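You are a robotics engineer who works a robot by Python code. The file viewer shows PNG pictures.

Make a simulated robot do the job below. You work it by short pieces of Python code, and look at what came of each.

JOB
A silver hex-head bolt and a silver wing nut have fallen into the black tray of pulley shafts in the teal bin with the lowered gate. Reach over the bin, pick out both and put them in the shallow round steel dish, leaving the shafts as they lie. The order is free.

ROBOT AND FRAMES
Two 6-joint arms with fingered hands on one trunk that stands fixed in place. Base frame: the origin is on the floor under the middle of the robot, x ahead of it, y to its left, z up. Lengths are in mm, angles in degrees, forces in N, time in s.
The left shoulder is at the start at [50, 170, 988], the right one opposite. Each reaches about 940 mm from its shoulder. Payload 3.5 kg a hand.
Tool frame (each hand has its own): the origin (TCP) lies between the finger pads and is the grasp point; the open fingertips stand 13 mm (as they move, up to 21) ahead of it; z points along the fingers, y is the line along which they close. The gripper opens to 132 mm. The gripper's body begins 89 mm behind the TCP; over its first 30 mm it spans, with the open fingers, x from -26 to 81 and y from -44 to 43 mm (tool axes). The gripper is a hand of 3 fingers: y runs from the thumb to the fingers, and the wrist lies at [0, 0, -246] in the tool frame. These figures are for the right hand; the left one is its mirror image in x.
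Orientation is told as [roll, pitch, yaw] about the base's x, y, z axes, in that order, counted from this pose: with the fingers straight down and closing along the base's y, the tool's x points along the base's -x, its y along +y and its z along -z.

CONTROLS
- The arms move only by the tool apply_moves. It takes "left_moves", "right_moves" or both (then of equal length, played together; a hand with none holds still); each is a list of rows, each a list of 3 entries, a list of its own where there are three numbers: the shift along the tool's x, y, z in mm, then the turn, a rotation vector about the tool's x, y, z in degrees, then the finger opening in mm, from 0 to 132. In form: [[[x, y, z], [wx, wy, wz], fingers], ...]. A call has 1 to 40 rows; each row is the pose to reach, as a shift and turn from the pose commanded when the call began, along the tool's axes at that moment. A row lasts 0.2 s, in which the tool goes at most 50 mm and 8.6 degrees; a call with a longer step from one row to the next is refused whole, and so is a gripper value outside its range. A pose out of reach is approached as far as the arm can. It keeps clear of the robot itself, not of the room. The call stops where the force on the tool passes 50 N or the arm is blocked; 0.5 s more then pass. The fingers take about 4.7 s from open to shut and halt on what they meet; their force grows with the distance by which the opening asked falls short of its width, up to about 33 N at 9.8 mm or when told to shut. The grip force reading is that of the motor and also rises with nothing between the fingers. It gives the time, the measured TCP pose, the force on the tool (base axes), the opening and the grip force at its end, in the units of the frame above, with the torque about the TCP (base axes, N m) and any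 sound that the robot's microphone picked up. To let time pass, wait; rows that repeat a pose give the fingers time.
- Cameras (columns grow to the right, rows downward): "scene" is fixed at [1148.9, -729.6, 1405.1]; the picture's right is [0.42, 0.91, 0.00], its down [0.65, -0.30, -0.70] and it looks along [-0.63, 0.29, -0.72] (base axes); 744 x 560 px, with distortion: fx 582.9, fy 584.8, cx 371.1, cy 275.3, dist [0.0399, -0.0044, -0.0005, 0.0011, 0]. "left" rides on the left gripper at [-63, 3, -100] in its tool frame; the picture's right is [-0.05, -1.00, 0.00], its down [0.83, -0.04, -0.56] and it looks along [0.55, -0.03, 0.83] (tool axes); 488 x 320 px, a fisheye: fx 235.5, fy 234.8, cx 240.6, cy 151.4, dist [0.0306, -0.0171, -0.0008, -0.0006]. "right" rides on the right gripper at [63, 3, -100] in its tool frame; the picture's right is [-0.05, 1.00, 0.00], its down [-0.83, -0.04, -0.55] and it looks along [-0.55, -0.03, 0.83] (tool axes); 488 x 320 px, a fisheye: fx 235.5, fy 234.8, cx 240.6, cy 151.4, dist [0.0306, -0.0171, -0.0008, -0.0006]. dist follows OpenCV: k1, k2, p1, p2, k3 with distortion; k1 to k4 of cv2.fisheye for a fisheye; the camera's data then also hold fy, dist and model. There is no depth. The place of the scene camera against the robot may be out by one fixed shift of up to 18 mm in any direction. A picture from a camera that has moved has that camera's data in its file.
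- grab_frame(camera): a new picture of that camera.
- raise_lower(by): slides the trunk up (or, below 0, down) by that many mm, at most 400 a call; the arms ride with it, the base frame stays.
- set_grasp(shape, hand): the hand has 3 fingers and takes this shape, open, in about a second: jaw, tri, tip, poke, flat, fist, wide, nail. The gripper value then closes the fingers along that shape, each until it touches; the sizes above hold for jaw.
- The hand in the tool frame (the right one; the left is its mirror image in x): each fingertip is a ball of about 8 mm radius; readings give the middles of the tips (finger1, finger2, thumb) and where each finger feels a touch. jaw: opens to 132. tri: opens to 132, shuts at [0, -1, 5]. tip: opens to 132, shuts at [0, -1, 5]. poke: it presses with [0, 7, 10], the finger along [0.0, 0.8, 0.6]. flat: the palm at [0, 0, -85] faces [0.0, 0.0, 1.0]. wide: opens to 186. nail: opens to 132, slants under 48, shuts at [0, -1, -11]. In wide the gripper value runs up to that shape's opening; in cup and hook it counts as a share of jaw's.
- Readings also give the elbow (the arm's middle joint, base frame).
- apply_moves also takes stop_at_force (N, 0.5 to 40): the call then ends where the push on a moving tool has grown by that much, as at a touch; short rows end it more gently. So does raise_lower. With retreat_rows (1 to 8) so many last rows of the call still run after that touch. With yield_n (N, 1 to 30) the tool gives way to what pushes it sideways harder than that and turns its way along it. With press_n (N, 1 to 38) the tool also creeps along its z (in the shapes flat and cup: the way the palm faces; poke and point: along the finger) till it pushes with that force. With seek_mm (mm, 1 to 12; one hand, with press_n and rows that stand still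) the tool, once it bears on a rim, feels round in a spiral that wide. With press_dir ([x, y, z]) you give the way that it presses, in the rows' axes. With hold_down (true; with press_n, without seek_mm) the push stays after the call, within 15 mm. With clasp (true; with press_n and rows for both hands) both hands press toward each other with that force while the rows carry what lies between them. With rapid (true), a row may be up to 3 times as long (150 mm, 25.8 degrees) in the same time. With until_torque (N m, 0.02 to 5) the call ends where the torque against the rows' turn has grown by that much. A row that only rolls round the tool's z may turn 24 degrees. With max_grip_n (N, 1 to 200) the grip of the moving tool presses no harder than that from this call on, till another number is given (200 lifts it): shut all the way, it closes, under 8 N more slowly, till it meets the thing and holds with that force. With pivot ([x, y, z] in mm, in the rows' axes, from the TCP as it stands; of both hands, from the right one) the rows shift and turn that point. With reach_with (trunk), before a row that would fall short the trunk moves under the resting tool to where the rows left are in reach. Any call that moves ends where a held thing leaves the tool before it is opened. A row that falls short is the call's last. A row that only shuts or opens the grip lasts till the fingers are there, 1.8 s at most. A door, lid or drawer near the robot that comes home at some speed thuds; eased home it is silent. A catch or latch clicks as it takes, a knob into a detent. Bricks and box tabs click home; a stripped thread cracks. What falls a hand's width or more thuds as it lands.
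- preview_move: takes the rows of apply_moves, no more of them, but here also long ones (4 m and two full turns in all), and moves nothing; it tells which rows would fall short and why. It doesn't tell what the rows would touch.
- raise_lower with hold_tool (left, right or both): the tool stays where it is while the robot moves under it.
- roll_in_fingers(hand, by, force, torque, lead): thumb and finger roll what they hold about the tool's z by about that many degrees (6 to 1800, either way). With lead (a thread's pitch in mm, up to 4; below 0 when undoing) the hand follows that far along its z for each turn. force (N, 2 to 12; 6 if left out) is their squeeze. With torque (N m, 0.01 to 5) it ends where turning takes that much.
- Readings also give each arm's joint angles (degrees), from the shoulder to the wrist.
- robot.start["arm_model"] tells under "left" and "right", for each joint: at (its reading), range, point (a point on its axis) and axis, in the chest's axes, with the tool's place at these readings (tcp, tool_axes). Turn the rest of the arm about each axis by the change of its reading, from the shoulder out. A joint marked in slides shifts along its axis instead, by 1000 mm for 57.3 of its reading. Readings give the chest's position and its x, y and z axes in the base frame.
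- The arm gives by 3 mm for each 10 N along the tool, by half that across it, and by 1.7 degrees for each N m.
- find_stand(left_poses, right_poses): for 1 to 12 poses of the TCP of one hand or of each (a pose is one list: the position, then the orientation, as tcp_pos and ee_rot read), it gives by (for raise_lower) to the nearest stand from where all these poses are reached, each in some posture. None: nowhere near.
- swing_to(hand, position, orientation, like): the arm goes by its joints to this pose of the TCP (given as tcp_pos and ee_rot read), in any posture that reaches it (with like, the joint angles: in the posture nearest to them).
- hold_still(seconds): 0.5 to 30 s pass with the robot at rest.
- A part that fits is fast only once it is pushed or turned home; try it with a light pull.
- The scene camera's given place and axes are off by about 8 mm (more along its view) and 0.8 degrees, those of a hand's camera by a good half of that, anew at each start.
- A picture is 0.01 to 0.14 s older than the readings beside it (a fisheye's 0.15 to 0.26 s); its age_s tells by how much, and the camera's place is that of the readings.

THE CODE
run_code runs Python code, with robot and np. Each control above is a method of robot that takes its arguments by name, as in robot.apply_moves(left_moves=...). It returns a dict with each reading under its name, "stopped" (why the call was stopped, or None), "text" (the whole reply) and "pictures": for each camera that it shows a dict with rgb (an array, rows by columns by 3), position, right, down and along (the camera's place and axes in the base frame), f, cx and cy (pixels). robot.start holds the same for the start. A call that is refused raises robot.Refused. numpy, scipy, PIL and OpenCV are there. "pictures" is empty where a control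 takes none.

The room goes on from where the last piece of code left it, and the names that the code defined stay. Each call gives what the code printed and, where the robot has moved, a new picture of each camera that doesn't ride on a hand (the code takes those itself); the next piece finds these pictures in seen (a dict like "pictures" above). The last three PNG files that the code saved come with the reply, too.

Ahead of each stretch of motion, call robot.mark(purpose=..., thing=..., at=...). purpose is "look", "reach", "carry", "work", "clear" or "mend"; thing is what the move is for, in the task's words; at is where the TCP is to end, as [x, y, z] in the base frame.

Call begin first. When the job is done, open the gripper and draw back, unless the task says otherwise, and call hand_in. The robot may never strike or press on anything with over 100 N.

Request:
begin()

```text
The code runs in /workdir/runs/start0.
time: 0.0
left_tcp_pos: [482.4, -29.6, 924.6]
left_ee_rot: [0.1, 0.0, 0.0]
left_contact_force: [-0.6, -1.0, -0.1]
left_ft_torque: [-0.02, 0.01, 0.0]
left_opening: 131.7
left_grasp_force: 0.0
left_shape: jaw
left_fingertips: [[-11.8, 74.5, 4.9], [11.7, 73.7, 5.1], [0.3, -75.4, 4.2]]
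left_joint angles: [-24.7, 111.1, 0.0, 5.2, 0.0, -111.1, 114.7]
left_elbow: [397.8, 6.1, 1134.3]
right_tcp_pos: [221.3, -684.0, 938.0]
right_ee_rot: [-0.1, 0.0, 0.0]
right_contact_force: [0.6, 0.5, 0.0]
right_ft_torque: [0.01, 0.03, 0.01]
right_opening: 131.6
right_grasp_force: 0.0
right_shape: jaw
right_fingertips: [[11.7, 73.8, 4.5], [-11.8, 73.1, 5.0], [0.9, -74.8, 4.0]]
right_joint angles: [71.6, 110.2, 0.0, 8.9, 0.0, -110.1, -161.6]
right_elbow: [192.7, -595.6, 1147.4]
trunk travel left (down, up): [-473.0, 237.0]
chest position: [0.2, -1.0, 986.4]
chest axes: [[1.0, 0.0004, -0.0005], [-0.0004, 1.0, 0.0009], [0.0005, -0.0009, 1.0]]
at 0 s; pictures: scene
```

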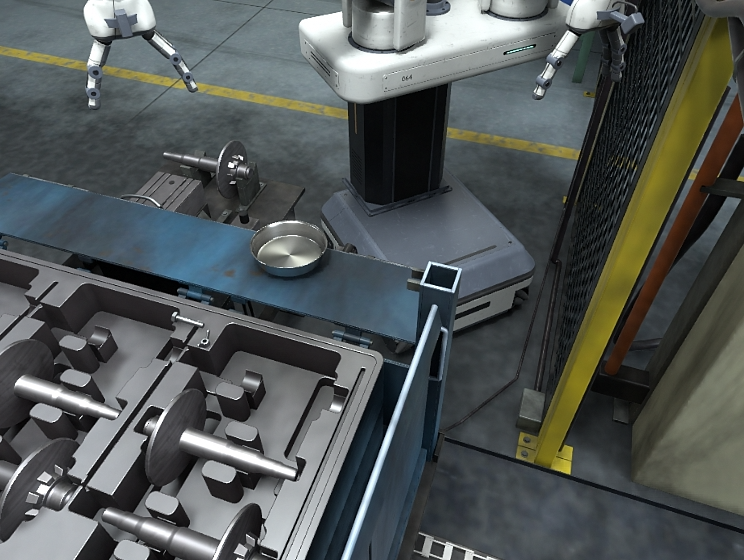

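```python
from PIL import Image
import cv2
print(robot.start.keys())
print(robot.start['arm_model'])
P={}
for c in ['scene','left','right']:
    r=robot.grab_frame(camera=c)
    p=r['pictures'][c]; P[c]=p
    print({k:v for k,v in p.items() if k!='rgb'})
im=Image.fromarray(P['scene']['rgb'])
im.crop((130,200,350,380)).resize((1320,1080),Image.LANCZOS).save('a.png')
Image.fromarray(P['left']['rgb']).resize((976,640),Image.LANCZOS).save('b.png')
Image.fromarray(P['right']['rgb']).resize((976,640),Image.LANCZOS).save('c.png')
```

```text
dict_keys(['stopped', 'text', 'time', 'left_tcp_pos', 'left_ee_rot', 'left_contact_force', 'left_ft_torque', 'left_opening', 'left_grasp_force', 'left_shape', 'left_fingertips', 'left_joint angles', 'left_elbow', 'right_tcp_pos', 'right_ee_rot', 'right_contact_force', 'right_ft_torque', 'right_opening', 'right_grasp_force', 'right_shape', 'right_fingertips', 'right_joint angles', 'right_elbow', 'trunk travel left (down, up)', 'chest position', 'chest axes', 'pictures', 'arm_model'])
{'left': {'at': [-24.68, 111.12, 0.01, 5.19, -0.01, -111.12, 114.7], 'range': [[-107.0, 107.0], [38.0, 138.0], [0.0, 0.0], [0.0, 16.0], [-164.0, 164.0], [-115.0, 115.0], [-172.0, 172.0]], 'point': [[49.6, 170.8, -129.4], [49.5, 170.9, 0.6], [303.8, 54.1, 109.0], [397.4, 11.1, 148.9], [397.4, 11.1, 148.9], [482.2, -27.8, 185.0], [482.2, -27.9, 120.0]], 'axis': [[-0.0005, 0.0009, 1.0], [-0.4176, -0.9086, 0.0006], [0.0, 0.0, 0.0], [0.8474, -0.3892, 0.3611], [-0.8474, 0.3892, -0.3611], [-0.4176, -0.9087, 0.0005], [-0.0006, 0.0008, 1.0]], 'slides': [False, False, False, True, False, False, False], 'tcp': [482.3, -28.0, -61.4], 'tool_axes': [[-1.0, -0.0004, -0.0006], [-0.0004, 1.0, -0.0008], [0.0006, -0.0008, -1.0]]}, 'right': {'at': [71.62, 110.16, 0.0, 8.85, 0.01,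 -110.14, -161.62], 'range': [[-107.0, 107.0], [38.0, 138.0], [0.0, 0.0], [0.0, 16.0], [-164.0, 164.0], [-115.0, 115.0], [-172.0, 172.0]], 'point': [[49.6, -169.2, -129.1], [49.5, -169.1, 0.9], [138.3, -436.3, 104.6], [189.9, -591.7, 164.9], [189.9, -591.7, 164.9], [219.4, -680.7, 199.4], [219.5, -680.8, 134.4]], 'axis': [[0.0005, -0.0009, -1.0], [-0.949, -0.3152, -0.0002], [0.0, 0.0, 0.0], [0.2958, -0.8906, 0.3455], [0.2958, -0.8906, 0.3455], [-0.949, -0.3153, -0.0003], [0.0007, -0.0011, -1.0]], 'slides': [False, False, False, True, False, False, False], 'tcp': [219.6, -681.0, -46.9], 'tool_axes': [[-1.0, 0.0, -0.0007], [0.0, 1.0, -0.0011], [0.0007, -0.0011, -1.0]]}}
{'position': array([1148.9, -729.6, 1405.1]), 'right': array([0.4158, 0.9094, 0.    ]), 'down': array([ 0.6529, -0.2985, -0.6962]), 'along': array([-0.6331,  0.2895, -0.7179]), 'f': 582.9, 'cx': 371.1, 'cy': 275.3, 'fy': 584.8, 'dist': array([ 0.0399, -0.0044, -0.0005,  0.0011,  0.    ]), 'model': 'radial', 'age_s': 0.053}
{'position': array([ 546.3,  -24.9, 1025.6]), 'right': array([ 0.0536, -0.9986, -0.0011]), 'down': array([-0.8308, -0.0452,  0.5548]), 'along': array([-0.554 , -0.0289, -0.832 ]), 'f': 235.5, 'cx': 240.6, 'cy': 151.4, 'fy': 234.8, 'dist': array([ 0.0306, -0.0171, -0.0008, -0.0006]), 'model': 'fisheye', 'age_s': 0.192}
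{'position': array([ 159.5, -680.1, 1037.3]), 'right': array([0.0516, 0.9987, 0.0017]), 'down': array([ 0.8307, -0.0438,  0.555 ]), 'along': array([ 0.5543, -0.0273, -0.8318]), 'f': 235.5, 'cx': 240.6, 'cy': 151.4, 'fy': 234.8, 'dist': array([ 0.0306, -0.0171, -0.0008, -0.0006]), 'model': 'fisheye', 'age_s': 0.216}
at 0 s; pictures: a.png, b.png, c.png
```

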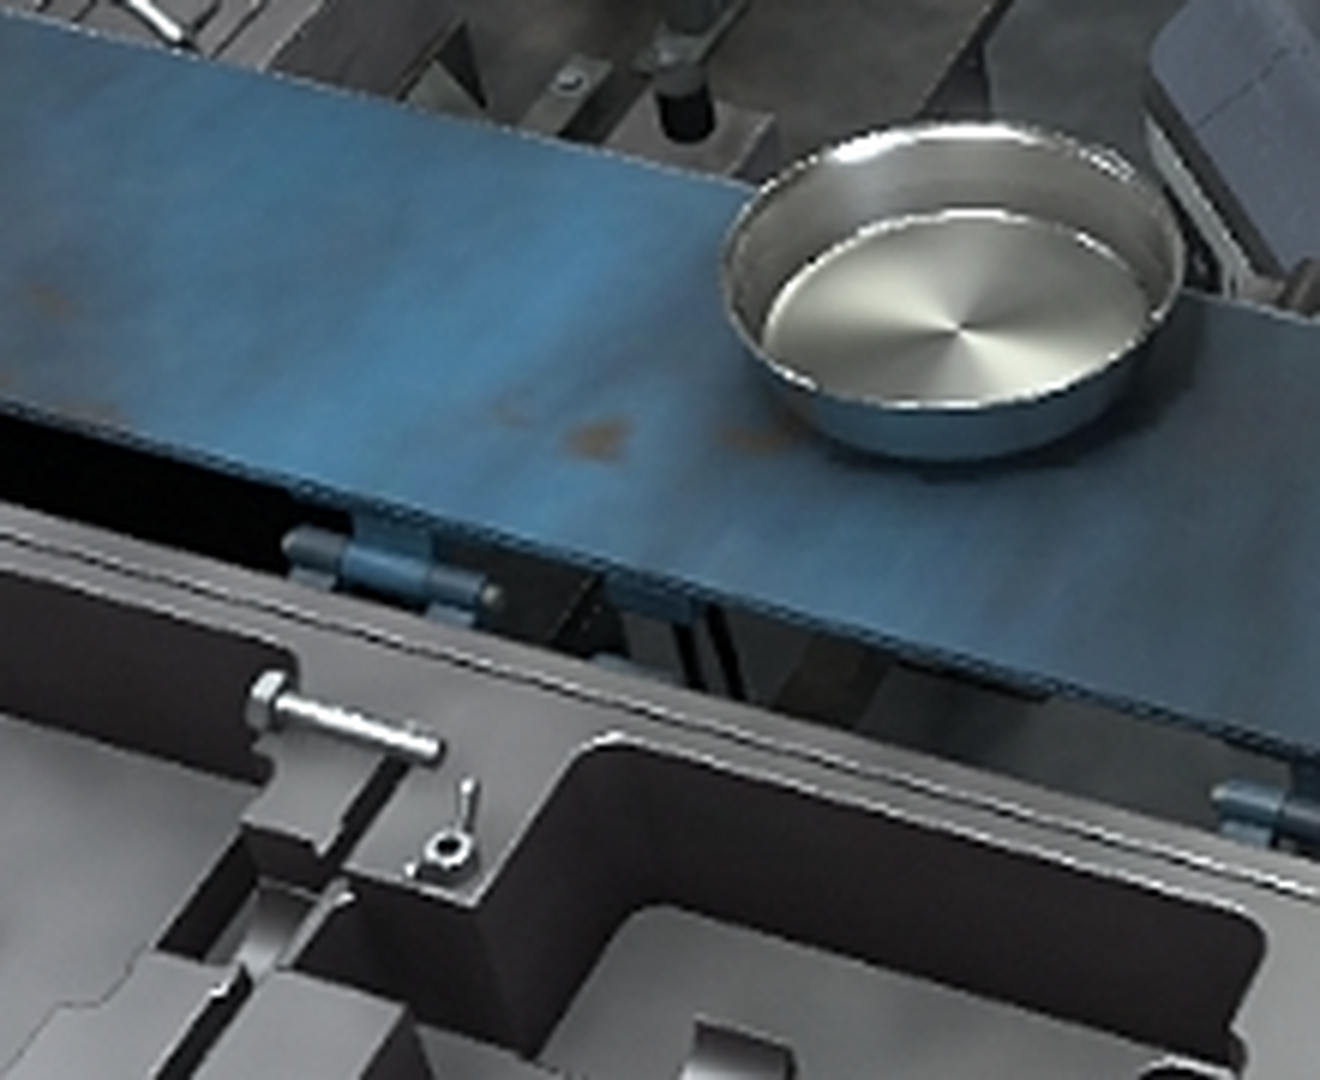

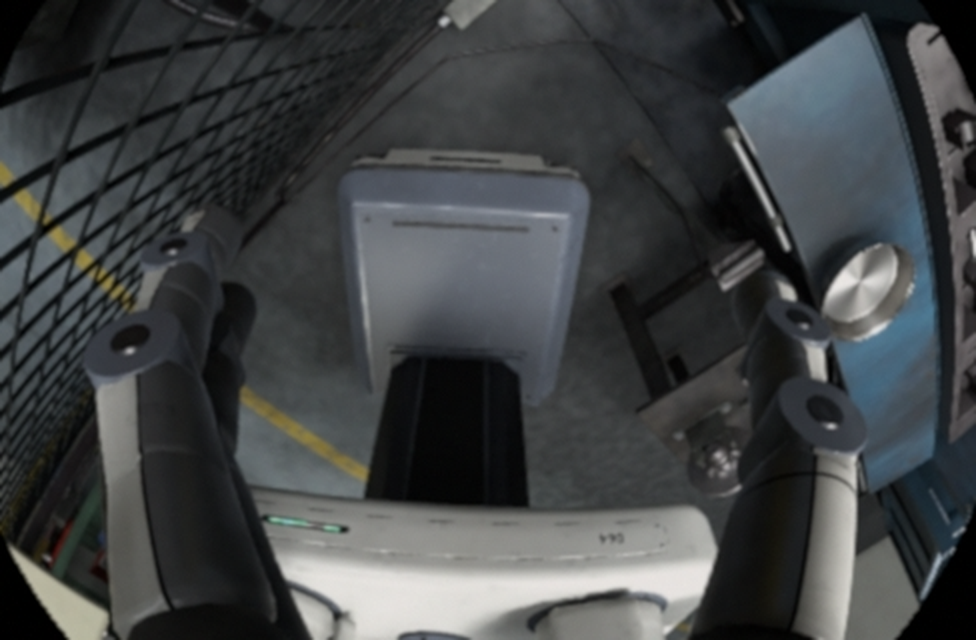

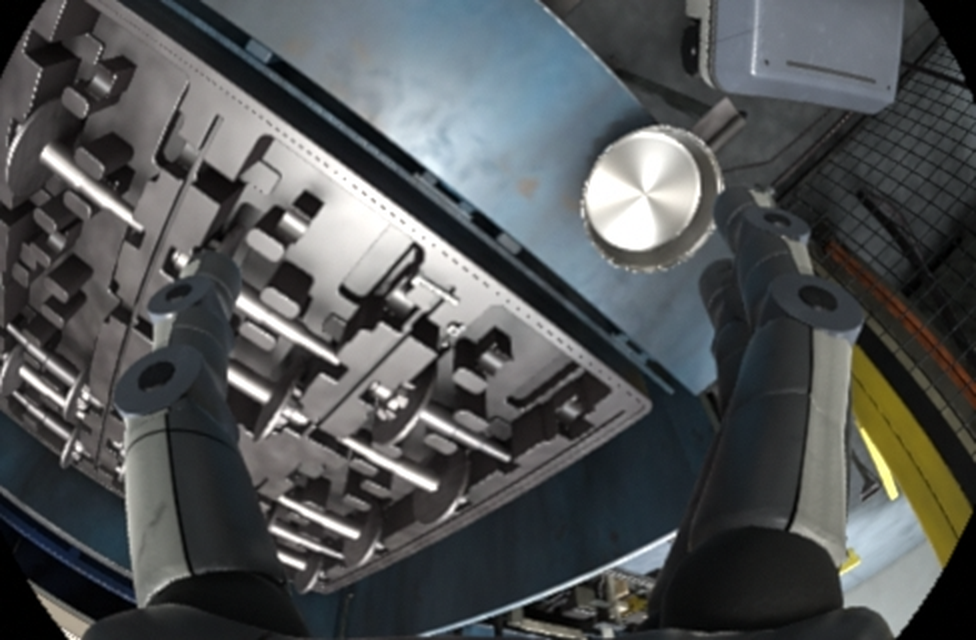

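```python
def KD(p):
    return np.array([[p['f'],0,p['cx']],[0,p['fy'],p['cy']],[0,0,1.]]), np.array(p['dist'],float)
def ray(p,u,v):
    K,D=KD(p); pt=np.array([[[u,v]]],float)
    if p['model']=='fisheye': n=cv2.fisheye.undistortPoints(pt,K,D)[0,0]
    else: n=cv2.undistortPoints(pt,K,D)[0,0]
    d=n[0]*p['right']+n[1]*p['down']+p['along']
    return np.array(p['position'],float), d/np.linalg.norm(d)
def proj(p,X):
    K,D=KD(p); X=np.atleast_2d(np.array(X,float))-p['position']
    c=np.stack([X@p['right'],X@p['down'],X@p['along']],1)
    if p['model']=='fisheye': o,_=cv2.fisheye.projectPoints(c[None],np.zeros(3),np.zeros(3),K,D)
    else: o,_=cv2.projectPoints(c,np.zeros(3),np.zeros(3),K,D)
    return o.reshape(-1,2)
def tri(*rs):
    A=np.zeros((3,3));b=np.zeros(3)
    for o,d in rs:
        M=np.eye(3)-np.outer(d,d);A+=M;b+=M@o
    X=np.linalg.solve(A,b)
    return X,[round(float(np.linalg.norm(np.cross(X-o,d))),1) for o,d in rs]
def onz(p,u,v,z):
    o,d=ray(p,u,v); return o+d*(z-o[2])/d[2]
def crop(p,box,s,name,grid=10):
    from PIL import ImageDraw
    im=Image.fromarray(p['rgb']).crop(box).resize(((box[2]-box[0])*s,(box[3]-box[1])*s),Image.BICUBIC)
    d=ImageDraw.Draw(im)
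    for x in range(box[0],box[2]):
        if x%grid==0:
            X=(x-box[0]+.5)*s; d.line([X,0,X,8],fill='red'); d.text((X+2,8),str(x),fill='yellow')
    for y in range(box[1],box[3]):
        if y%grid==0:
            Y=(y-box[1]+.5)*s; d.line([0,Y,8,Y],fill='red'); d.text((10,Y-4),str(y),fill='yellow')
    im.save(name); return im
np.set_printoptions(precision=1,suppress=True)
crop(P['right'],(180,115,260,190),12,'a.png')
crop(P['scene'],(155,295,235,370),12,'b.png')
crop(P['right'],(280,50,380,150),9,'c.png')
```

```text
at 0 s; pictures: a.png, b.png, c.png
```

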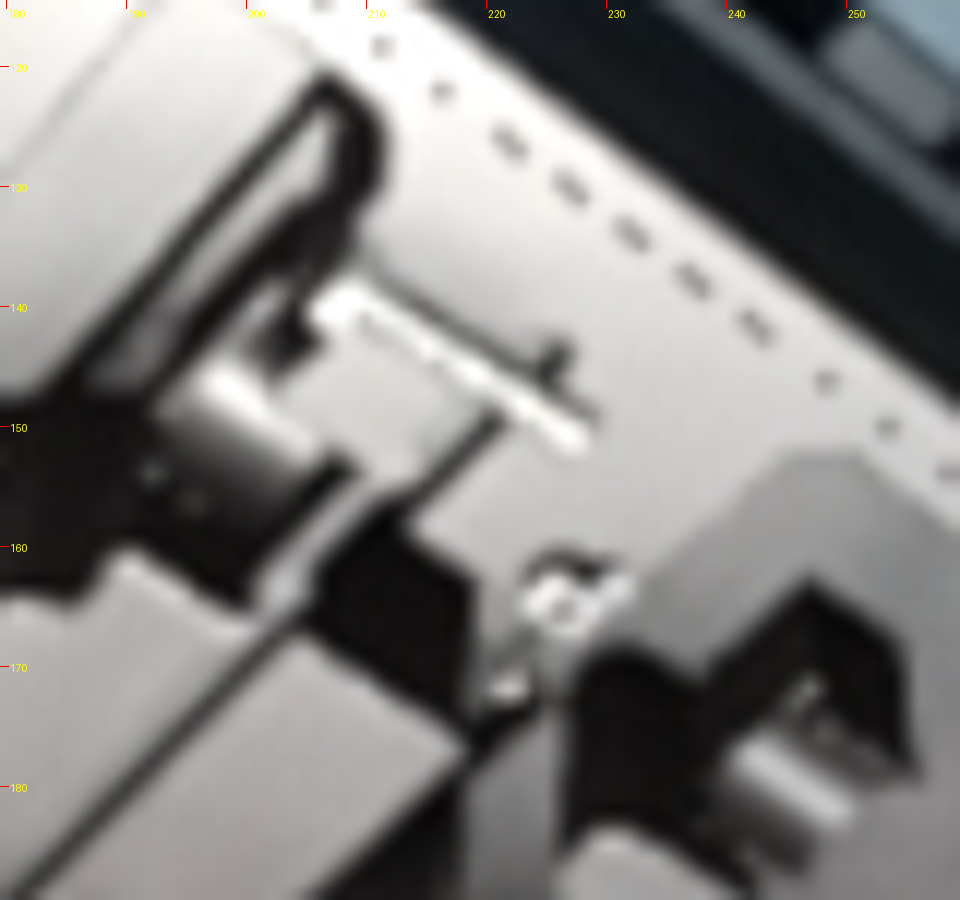

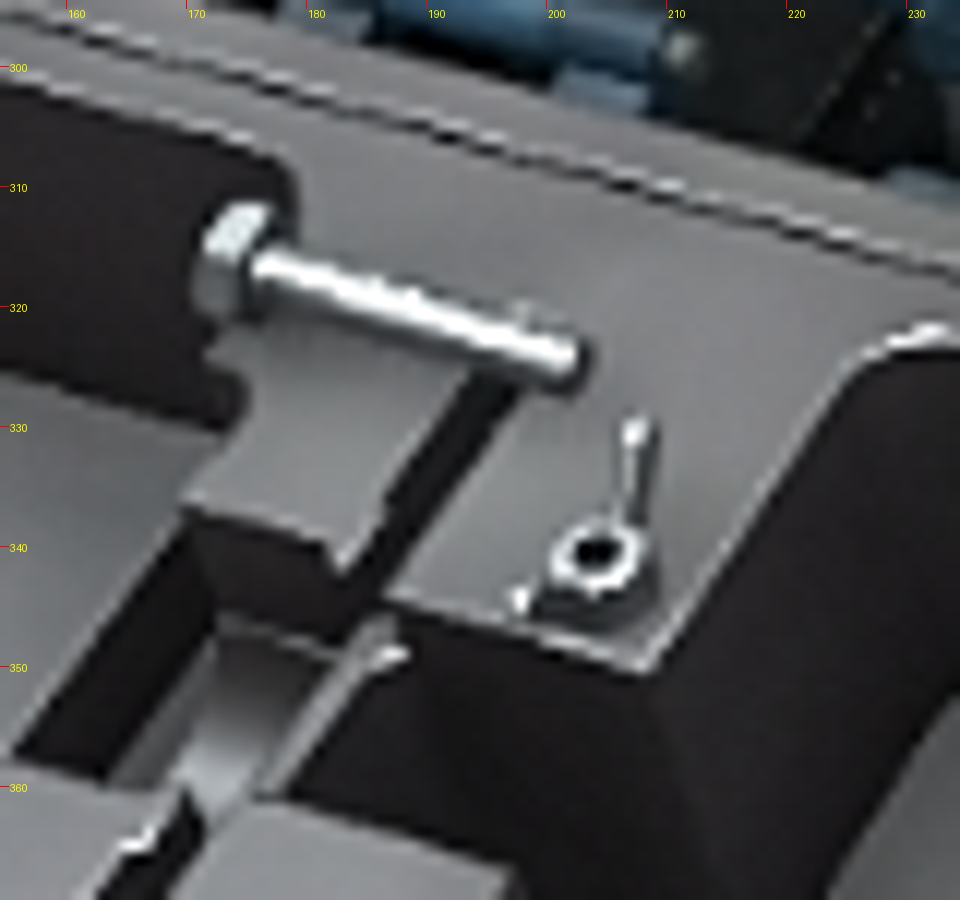

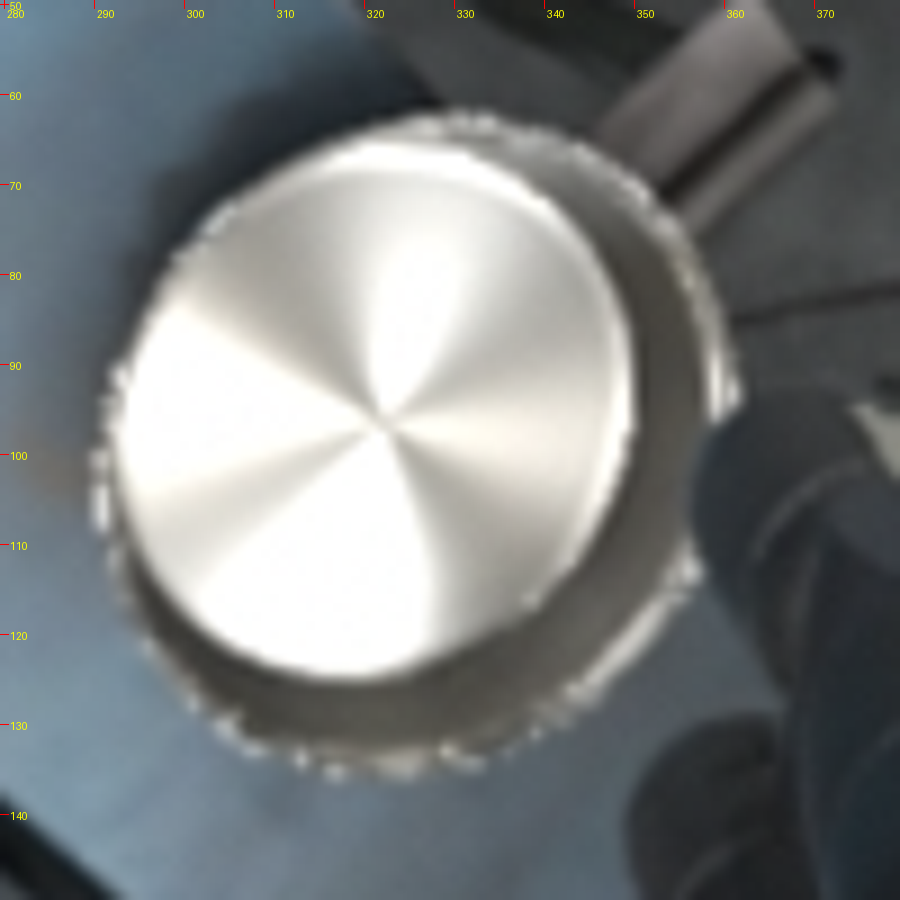

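```python
S,R,L=P['scene'],P['right'],P['left']
pts={'head':((173.7,316.2),(207.3,138.5)),'tip':((202,324.8),(227.8,150.5)),'nut':((204.1,340.4),(226.4,165.2)),
'wingA':((207.4,330.5),(231,163.5)),'wingB':((197.8,344.3),(222,171.8)),
'corner':((208.3,350.3),(222,173.5)),'slotcorner':((186.5,344),(213.8,158)),
'dish':((289.5,254.6),(322.2,96.5))}
for k,(a,b) in pts.items():
    print(k,tri(ray(S,*a),ray(R,*b)))
print(tri(ray(S,289.5,254.6),ray(R,322.2,96.5),ray(L,430,143)))
print(tri(ray(R,322.2,96.5),ray(L,430,143)))
crop(L,(388,90,488,190),9,'c.png')
Image.fromarray(S['rgb']).resize((1488,1120),Image.BICUBIC).save('a.png')
```

```text
head (array([ 402.7, -765.1,  618.5]), [3.8, 3.8])
tip (array([ 437.8, -725. ,  613.8]), [3.5, 3.5])
nut (array([ 475.4, -730.4,  616.5]), [2.7, 2.7])
wingA (array([ 464.5, -719.6,  625.5]), [3.4, 3.4])
wingB (array([ 486.9, -741.3,  625.4]), [3.2, 3.2])
corner (array([ 498.5, -735.6,  617.1]), [4.1, 4.1])
slotcorner (array([ 461.7, -758.8,  605.8]), [3.3, 3.3])
dish (array([ 323.5, -527.3,  605.2]), [2.9, 2.9])
(array([ 323.6, -528.7,  608.6]), [3.6, 3.4, 2.4])
(array([ 322.5, -527.3,  611.9]), [1.5, 1.5])
at 0 s; pictures: c.png, a.png
```

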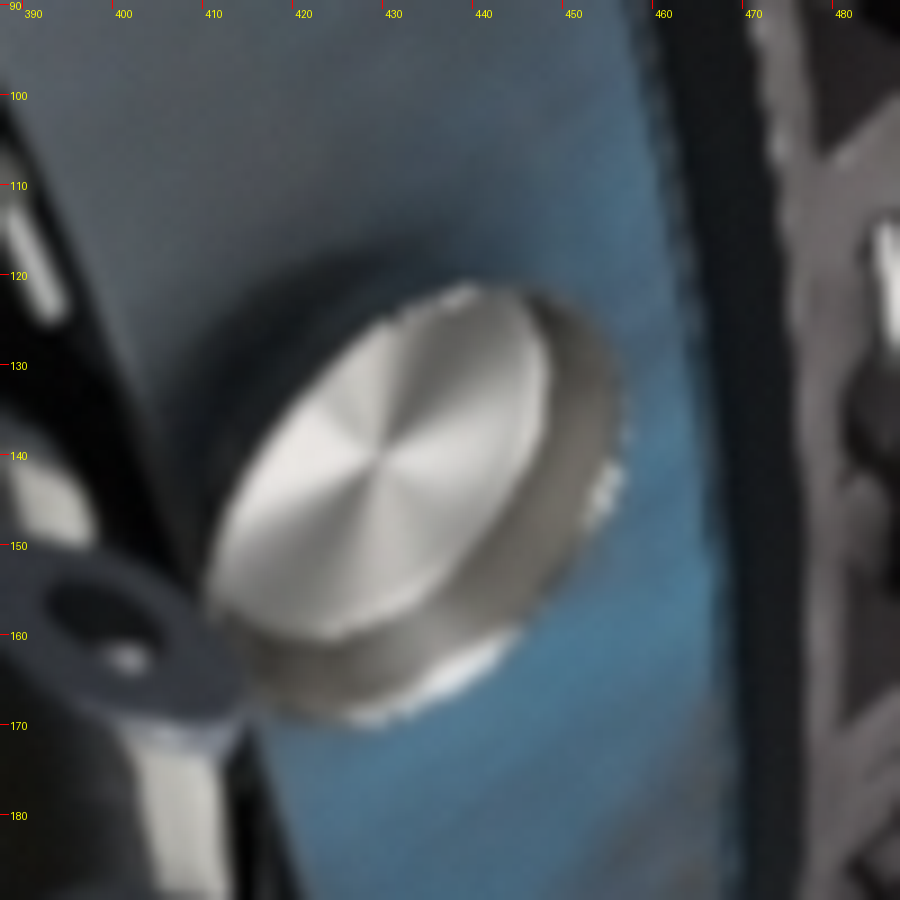

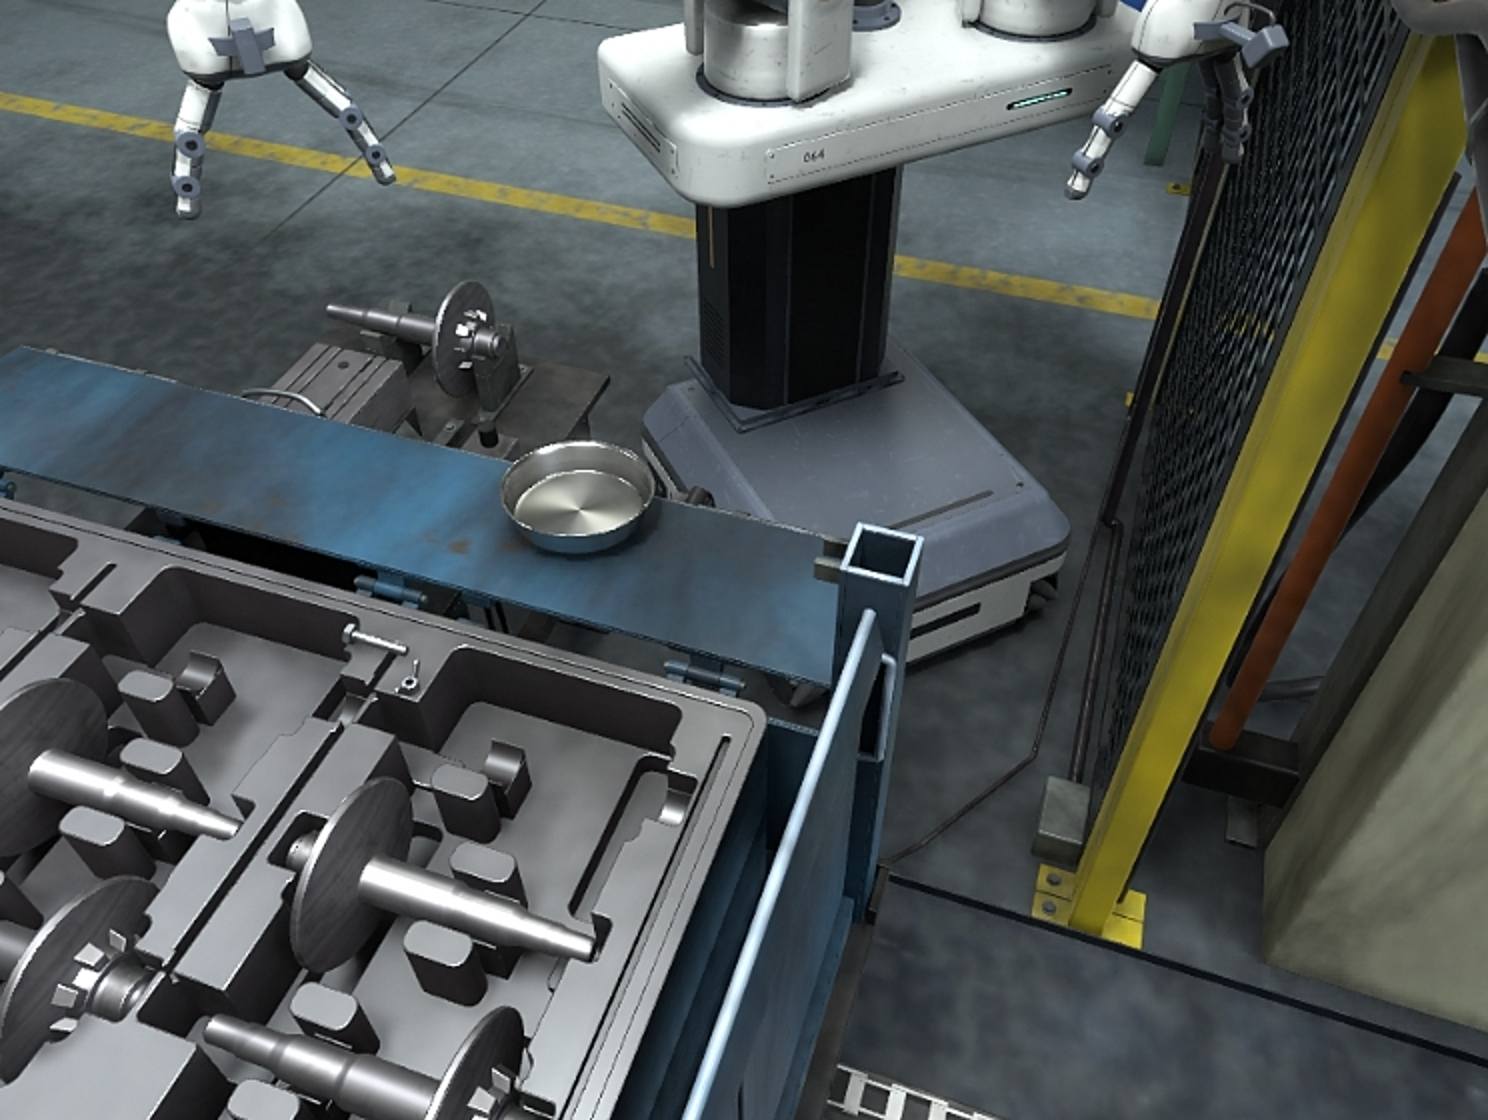

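```python
from scipy.spatial.transform import Rotation as Rot
R0=np.diag([-1.,1,-1])
def Rof(rpy): return Rot.from_euler('xyz',rpy,degrees=True).as_matrix()@R0
def rpyof(M): return Rot.from_matrix(M@R0.T).as_euler('xyz',degrees=True)
for poses in ([[475,-730,605,0,0,-44]],[[470,-725,605,0,0,-44]],[[420,-745,605,0,0,-131]],[[323,-528,620,0,0,-90]],[[475,-730,700,0,0,-44]]):
    try:
        r=robot.find_stand(right_poses=poses); print(poses,r['text'])
    except Exception as e: print(e)
# fixture disc top / chest corner
print('fixture hub',tri(ray(S,243,171),ray(L,358,231)))
print('chest corner',tri(ray(S,407,78),ray(L,305.5,269)))
print('gate corner', onz(L,364,51,605),onz(L,433,7,605),onz(S,11,173,605))
print('chest corner low', onz(S,352,102,780),onz(S,300,45,780))
```

```text
[[475, -730, 605, 0, 0, -44]] by: None
[[470, -725, 605, 0, 0, -44]] by: None
[[420, -745, 605, 0, 0, -131]] by: None
[[323, -528, 620, 0, 0, -90]] by: 0.0
[[475, -730, 700, 0, 0, -44]] by: None
fixture hub (array([-124.6, -513.9,  517.9]), [10.8, 10.8])
chest corner (array([ 123.4, -177.3,  804.6]), [0.1, 0.1])
gate corner [ 506.4 -259.2  605. ] [ 642.  -412.3  605. ] [ -187.9 -1015.2   605. ]
chest corner low [ 124.8 -305.2  780. ] [-168.2 -314.5  780. ]
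at 0 s; pictures: scene
```

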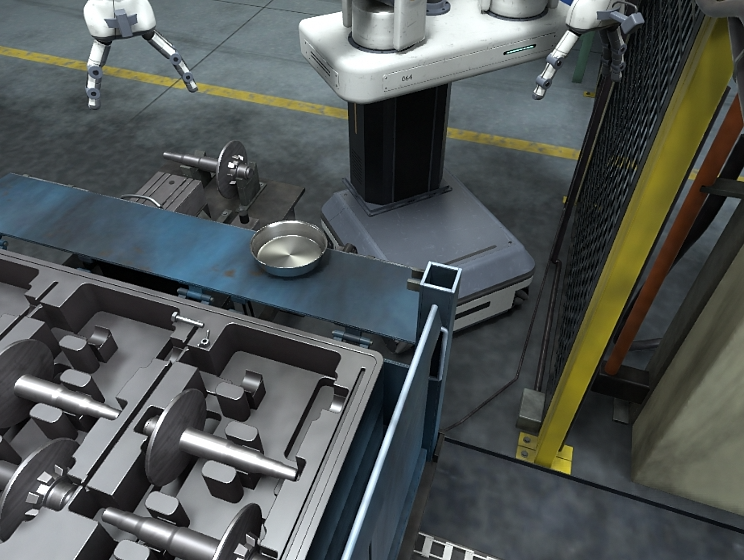

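```python
def Rt(yaw,tilt,az):
    # fingers lean by tilt toward azimuth az
    a=np.radians(az); ax=np.array([np.sin(a),-np.cos(a),0])
    return Rot.from_rotvec(ax*np.radians(tilt)).as_matrix()@Rof([0,0,yaw])
np.set_printoptions(precision=2,suppress=True)
print(Rt(-44,10,-44))
for name,pos,yaw,az in [('nut',[475,-730,605],-44,-44),('bolt',[420,-745,605],-131,-131),('bolt',[420,-745,605],-131,-57)]:
    for t in [1,2,3,4,6,8,10,13]:
        r=robot.find_stand(right_poses=[pos+list(rpyof(Rt(yaw,t,az)))]); print(name,az,t,r['text'])
cur=robot.start
def row_to(pos,M,g,p0=None,M0=None):
    if p0 is None: p0=np.array(cur['right_tcp_pos']); M0=Rof(cur['right_ee_rot'])
    return [list(map(float,M0.T@(np.array(pos)-p0))),list(map(float,Rot.from_matrix(M0.T@M).as_rotvec(degrees=True))),float(g)]
for t in [0,3,6]:
    print(robot.preview_move(right_moves=[row_to([475,-730,605],Rt(-44,t,-44),30)])['text'])
    print(robot.preview_move(right_moves=[row_to([420,-745,605],Rt(-131,t,-57),30)])['text'])
```

```text
[[-0.71  0.69  0.12]
 [ 0.68  0.72 -0.12]
 [-0.17 -0.   -0.98]]
nut -44 1 by: None
nut -44 2 by: None
nut -44 3 by: None
nut -44 4 by: None
nut -44 6 by: None
nut -44 8 by: None
nut -44 10 by: None
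nut -44 13 by: -100.0
bolt -131 1 by: None
bolt -131 2 by: None
bolt -131 3 by: None
bolt -131 4 by: None
bolt -131 6 by: None
bolt -131 8 by: None
bolt -131 10 by: None
bolt -131 13 by: None
bolt -57 1 by: None
bolt -57 2 by: None
bolt -57 3 by: None
bolt -57 4 by: None
bolt -57 6 by: -100.0
bolt -57 8 by: -100.0
bolt -57 10 by: -100.0
bolt -57 13 by: -100.0
right hand would fall short: row 1 (row 1: joint 3 at its end (1 is at the shoulder); short by 29.0 mm and 3.0 degrees; no clear posture reaches the last pose from here; it does with the tool turned by [-21.0, -22.0, 0.0] degrees about the base axes; with reach_with the robot looks for a place from which the rows are in reach)
right fingertips at the last pose, as now bent (base frame): [[517.0, -666.0, 601.0], [534.0, -682.0, 601.0], [422.0, -781.0, 602.0]]
every row is in reach
right fingertips at the last pose, as now bent (base frame): [[483.0, -782.0, 601.0], [467.0, -800.0, 601.0], [362.0, -693.0, 602.0]]
right hand would fall short: row 1 (row 1: joint 3 at its end (1 is at the shoulder); short by 7.0 mm and 1.0 degrees; the last pose is in reach with the trunk moved by -50.0 mm; with reach_with the robot looks for a place from which the rows are in reach)
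right fingertips at the last pose, as now bent (base frame): [[517.0, -666.0, 601.0], [534.0, -683.0, 602.0], [422.0, -781.0, 602.0]]
every row is in reach
right fingertips at the last pose, as now bent (base frame): [[483.0, -782.0, 605.0], [467.0, -800.0, 605.0], [362.0, -693.0, 598.0]]
every row is in reach
right fingertips at the last pose, as now bent (base frame): [[517.0, -666.0, 600.0], [534.0, -683.0, 602.0], [422.0, -782.0, 602.0]]
every row is in reach
right fingertips at the last pose, as now bent (base frame): [[483.0, -782.0, 608.0], [467.0, -800.0, 609.0], [363.0, -694.0, 595.0]]
at 0 s; pictures: scene
```

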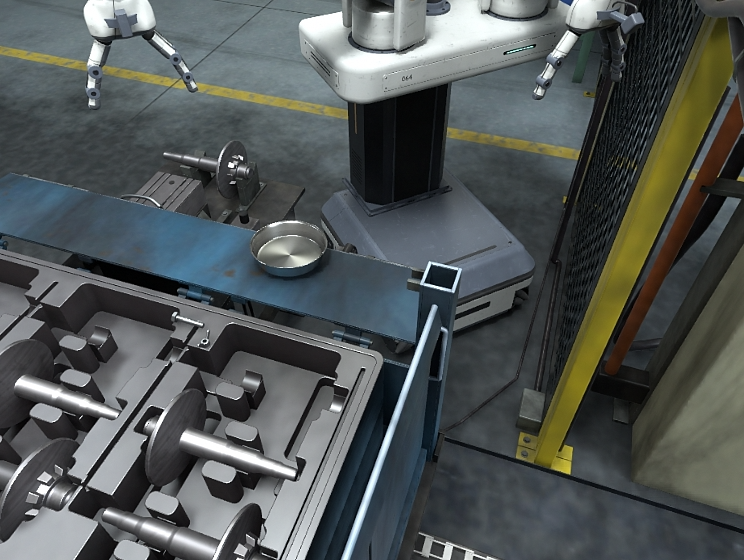

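```python
robot.mark(purpose='reach',thing='silver wing nut',at=[475,-730,610])
cur=robot.raise_lower(by=-100); print(cur['text'])
cur=robot.set_grasp(shape='nail',hand='right'); print(cur['text'])
R1=robot.grab_frame(camera='right')['pictures']['right']
L1=robot.grab_frame(camera='left')['pictures']['left']
Image.fromarray(R1['rgb']).resize((1464,960),Image.BICUBIC).save('a.png')
```

```text
time: 1.8
left_tcp_pos: [482.9, -28.8, 824.6]
left_ee_rot: [0.1, 0.0, 0.0]
left_contact_force: [-0.2, -0.5, 0.1]
left_ft_torque: [0.0, 0.02, -0.01]
left_opening: 131.7
left_grasp_force: 0.0
left_shape: jaw
left_fingertips: [[-11.8, 74.5, 4.9], [11.7, 73.7, 5.1], [0.3, -75.4, 4.2]]
left_joint angles: [-24.7, 111.0, 0.0, 5.2, -0.1, -111.0, 114.7]
left_elbow: [398.6, 7.4, 1038.7]
right_tcp_pos: [220.4, -683.3, 838.2]
right_ee_rot: [0.0, 0.0, 0.0]
right_contact_force: [-0.3, 0.9, 0.8]
right_ft_torque: [0.02, -0.02, -0.02]
right_opening: 131.6
right_grasp_force: 0.0
right_shape: jaw
right_fingertips: [[11.7, 73.8, 4.5], [-11.8, 73.1, 5.0], [0.9, -74.8, 4.0]]
right_joint angles: [71.7, 110.0, 0.0, 8.8, 0.0, -110.1, -161.7]
right_elbow: [190.8, -591.9, 1050.7]
trunk travel left (down, up): [-373.0, 337.0]
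chest position: [0.4, -0.3, 889.8]
chest axes: [[1.0, 0.0, -0.0005], [0.0, 1.0, 0.0009], [0.0005, -0.0009, 1.0]]
time: 2.7
left_tcp_pos: [482.9, -28.8, 824.3]
left_ee_rot: [0.1, 0.0, 0.0]
left_contact_force: [-0.3, -1.2, 0.7]
left_ft_torque: [-0.02, -0.02, 0.01]
left_opening: 131.7
left_grasp_force: 0.0
left_shape: jaw
left_fingertips: [[-11.8, 74.5, 4.9], [11.7, 73.7, 5.1], [0.3, -75.4, 4.2]]
left_joint angles: [-24.7, 111.0, 0.0, 5.2, -0.1, -111.0, 114.7]
left_elbow: [397.2, 10.3, 1037.6]
right_tcp_pos: [220.4, -683.3, 837.9]
right_ee_rot: [0.0, 0.0, 0.0]
right_contact_force: [1.0, -0.1, 0.6]
right_ft_torque: [-0.03, 0.04, -0.01]
right_opening: 131.6
right_grasp_force: 0.0
right_shape: nail
right_fingertips: [[11.7, 73.8, 4.5], [-11.8, 73.1, 5.0], [0.9, -74.8, 4.0]]
right_joint angles: [71.7, 110.0, 0.0, 8.8, 0.0, -110.0, -161.7]
right_elbow: [191.9, -593.9, 1049.5]
trunk travel left (down, up): [-373.0, 337.0]
chest position: [0.4, -0.3, 889.7]
chest axes: [[1.0, 0.0, -0.0005], [0.0, 1.0, 0.0009], [0.0005, -0.0009, 1.0]]
at 3 s; pictures: scene, a.png
```

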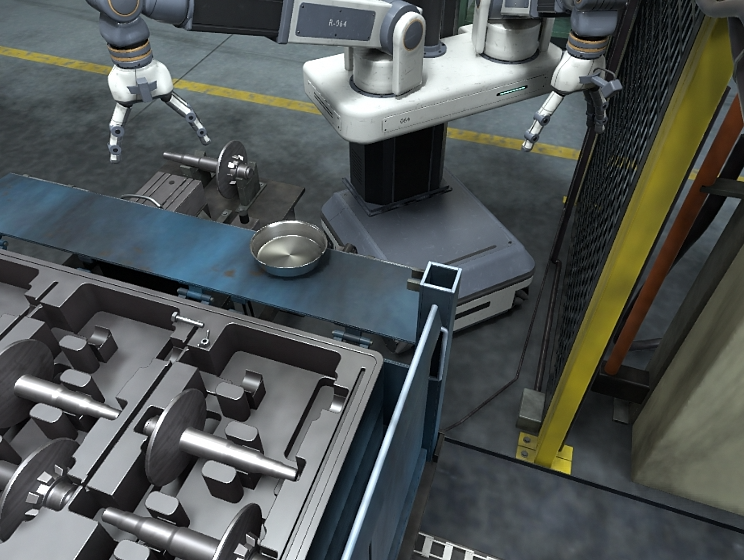

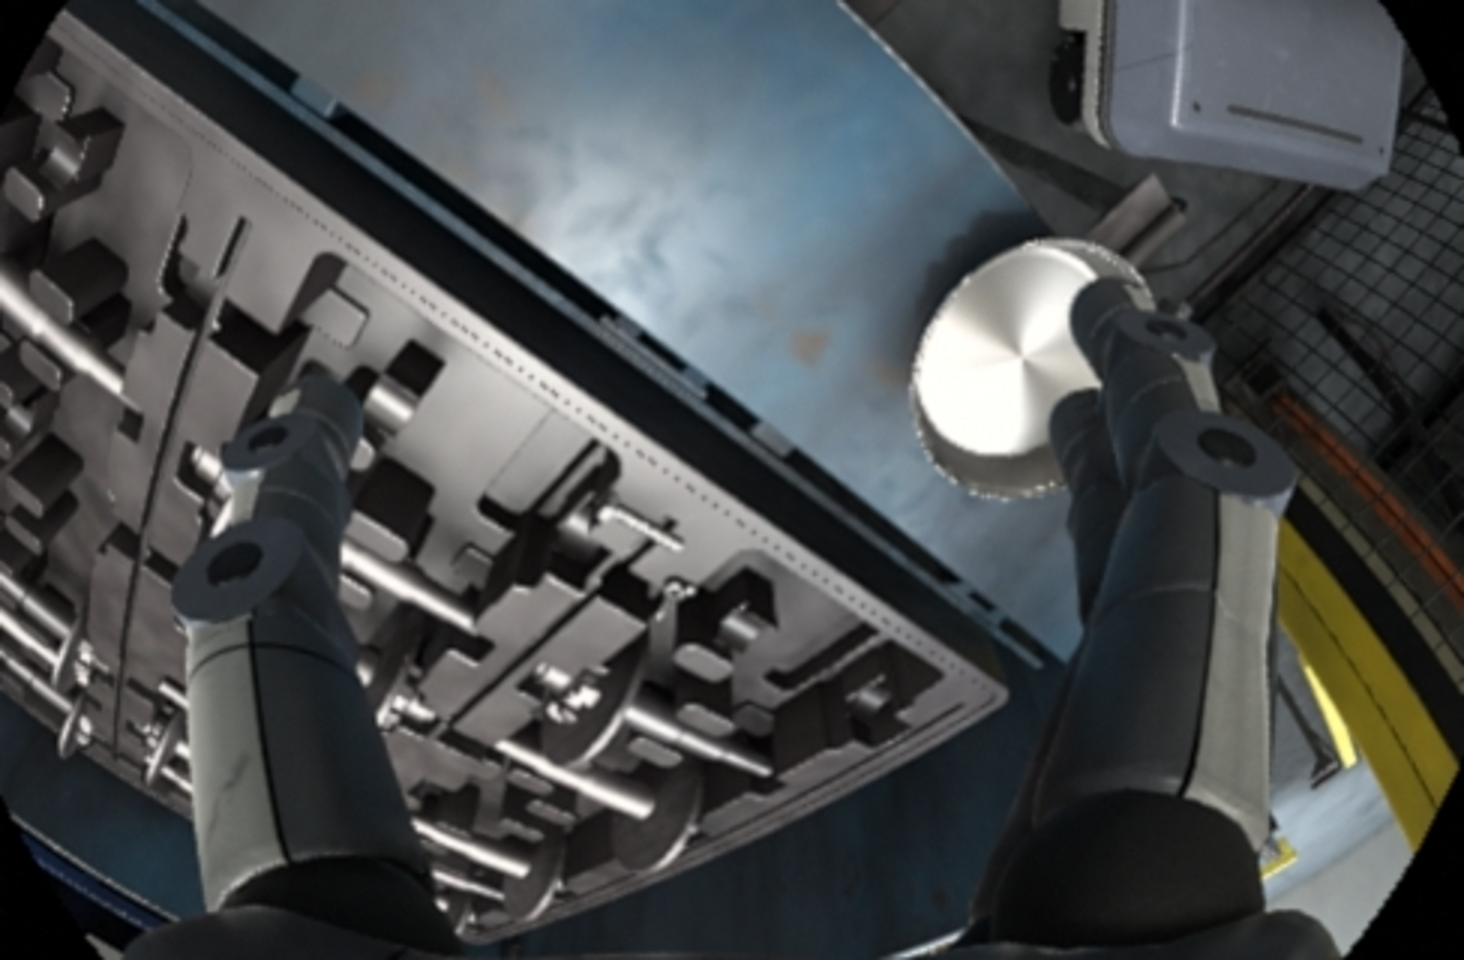

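```python
def pose():
    return np.array(cur['right_tcp_pos'],float),Rof(cur['right_ee_rot'])
def path_rows(ctrl,M,g,n,g0=None,ease=True,rot_span=(0,1)):
    # Bezier from the present pose through control points
    from math import comb
    p0,M0=pose(); C=np.array([p0]+[np.array(c,float) for c in ctrl]); k=len(C)-1
    rv=Rot.from_matrix(M0.T@M).as_rotvec(degrees=True); rows=[]
    for i in range(1,n+1):
        t=i/n; s=t*t*(3-2*t) if ease else t
        p=sum(comb(k,j)*s**j*(1-s)**(k-j)*C[j] for j in range(k+1))
        sr=np.clip((s-rot_span[0])/(rot_span[1]-rot_span[0]),0,1)
        rows.append([[float(x) for x in M0.T@(p-p0)],[float(x) for x in rv*sr],float(g)])
    return rows
def show(r):
    print('stopped:',r['stopped'])
    print('\n'.join(l for l in r['text'].split('\n') if not l.startswith('left_') and not l.startswith('chest a')))
rows=path_rows([[440,-720,790],[471,-726,680]],Rt(-44,4,-44),30,18)
pv=robot.preview_move(right_moves=rows)['text']; print(pv)
if 'every row is in reach' in pv:
    cur=robot.apply_moves(right_moves=rows); show(cur)
    R2=robot.grab_frame(camera='right')['pictures']['right']
    S2=robot.grab_frame(camera='scene')['pictures']['scene']
    Image.fromarray(R2['rgb']).resize((1464,960),Image.BICUBIC).save('a.png')
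    crop(S2,(120,220,260,370),7,'b.png')
```

```text
every row is in reach
right fingertips at the last pose, as now bent (base frame): [[514.0, -663.0, 675.0], [531.0, -680.0, 677.0], [419.0, -779.0, 677.0]]
stopped: None
time: 7.4
right_tcp_pos: [471.7, -722.3, 681.3]
right_ee_rot: [0.1, -3.8, -43.9]
right_contact_force: [0.3, 0.0, 0.6]
right_ft_torque: [-0.02, 0.0, 0.01]
right_opening: 31.1
right_grasp_force: 0.0
right_shape: nail
right_fingertips: [[12.3, 23.4, -11.0], [-11.9, 23.3, -11.1], [0.4, -24.9, -12.2]]
right_joint angles: [53.0, 93.4, 0.0, 14.9, 0.7, -89.6, -99.2]
right_elbow: [399.2, -629.1, 923.9]
right joints allow a turn about the tool's z of: [270.0, -70.0]
trunk travel left (down, up): [-373.0, 337.0]
chest position: [0.6, -0.3, 889.7]
at 7 s; pictures: scene, a.png, b.png
```

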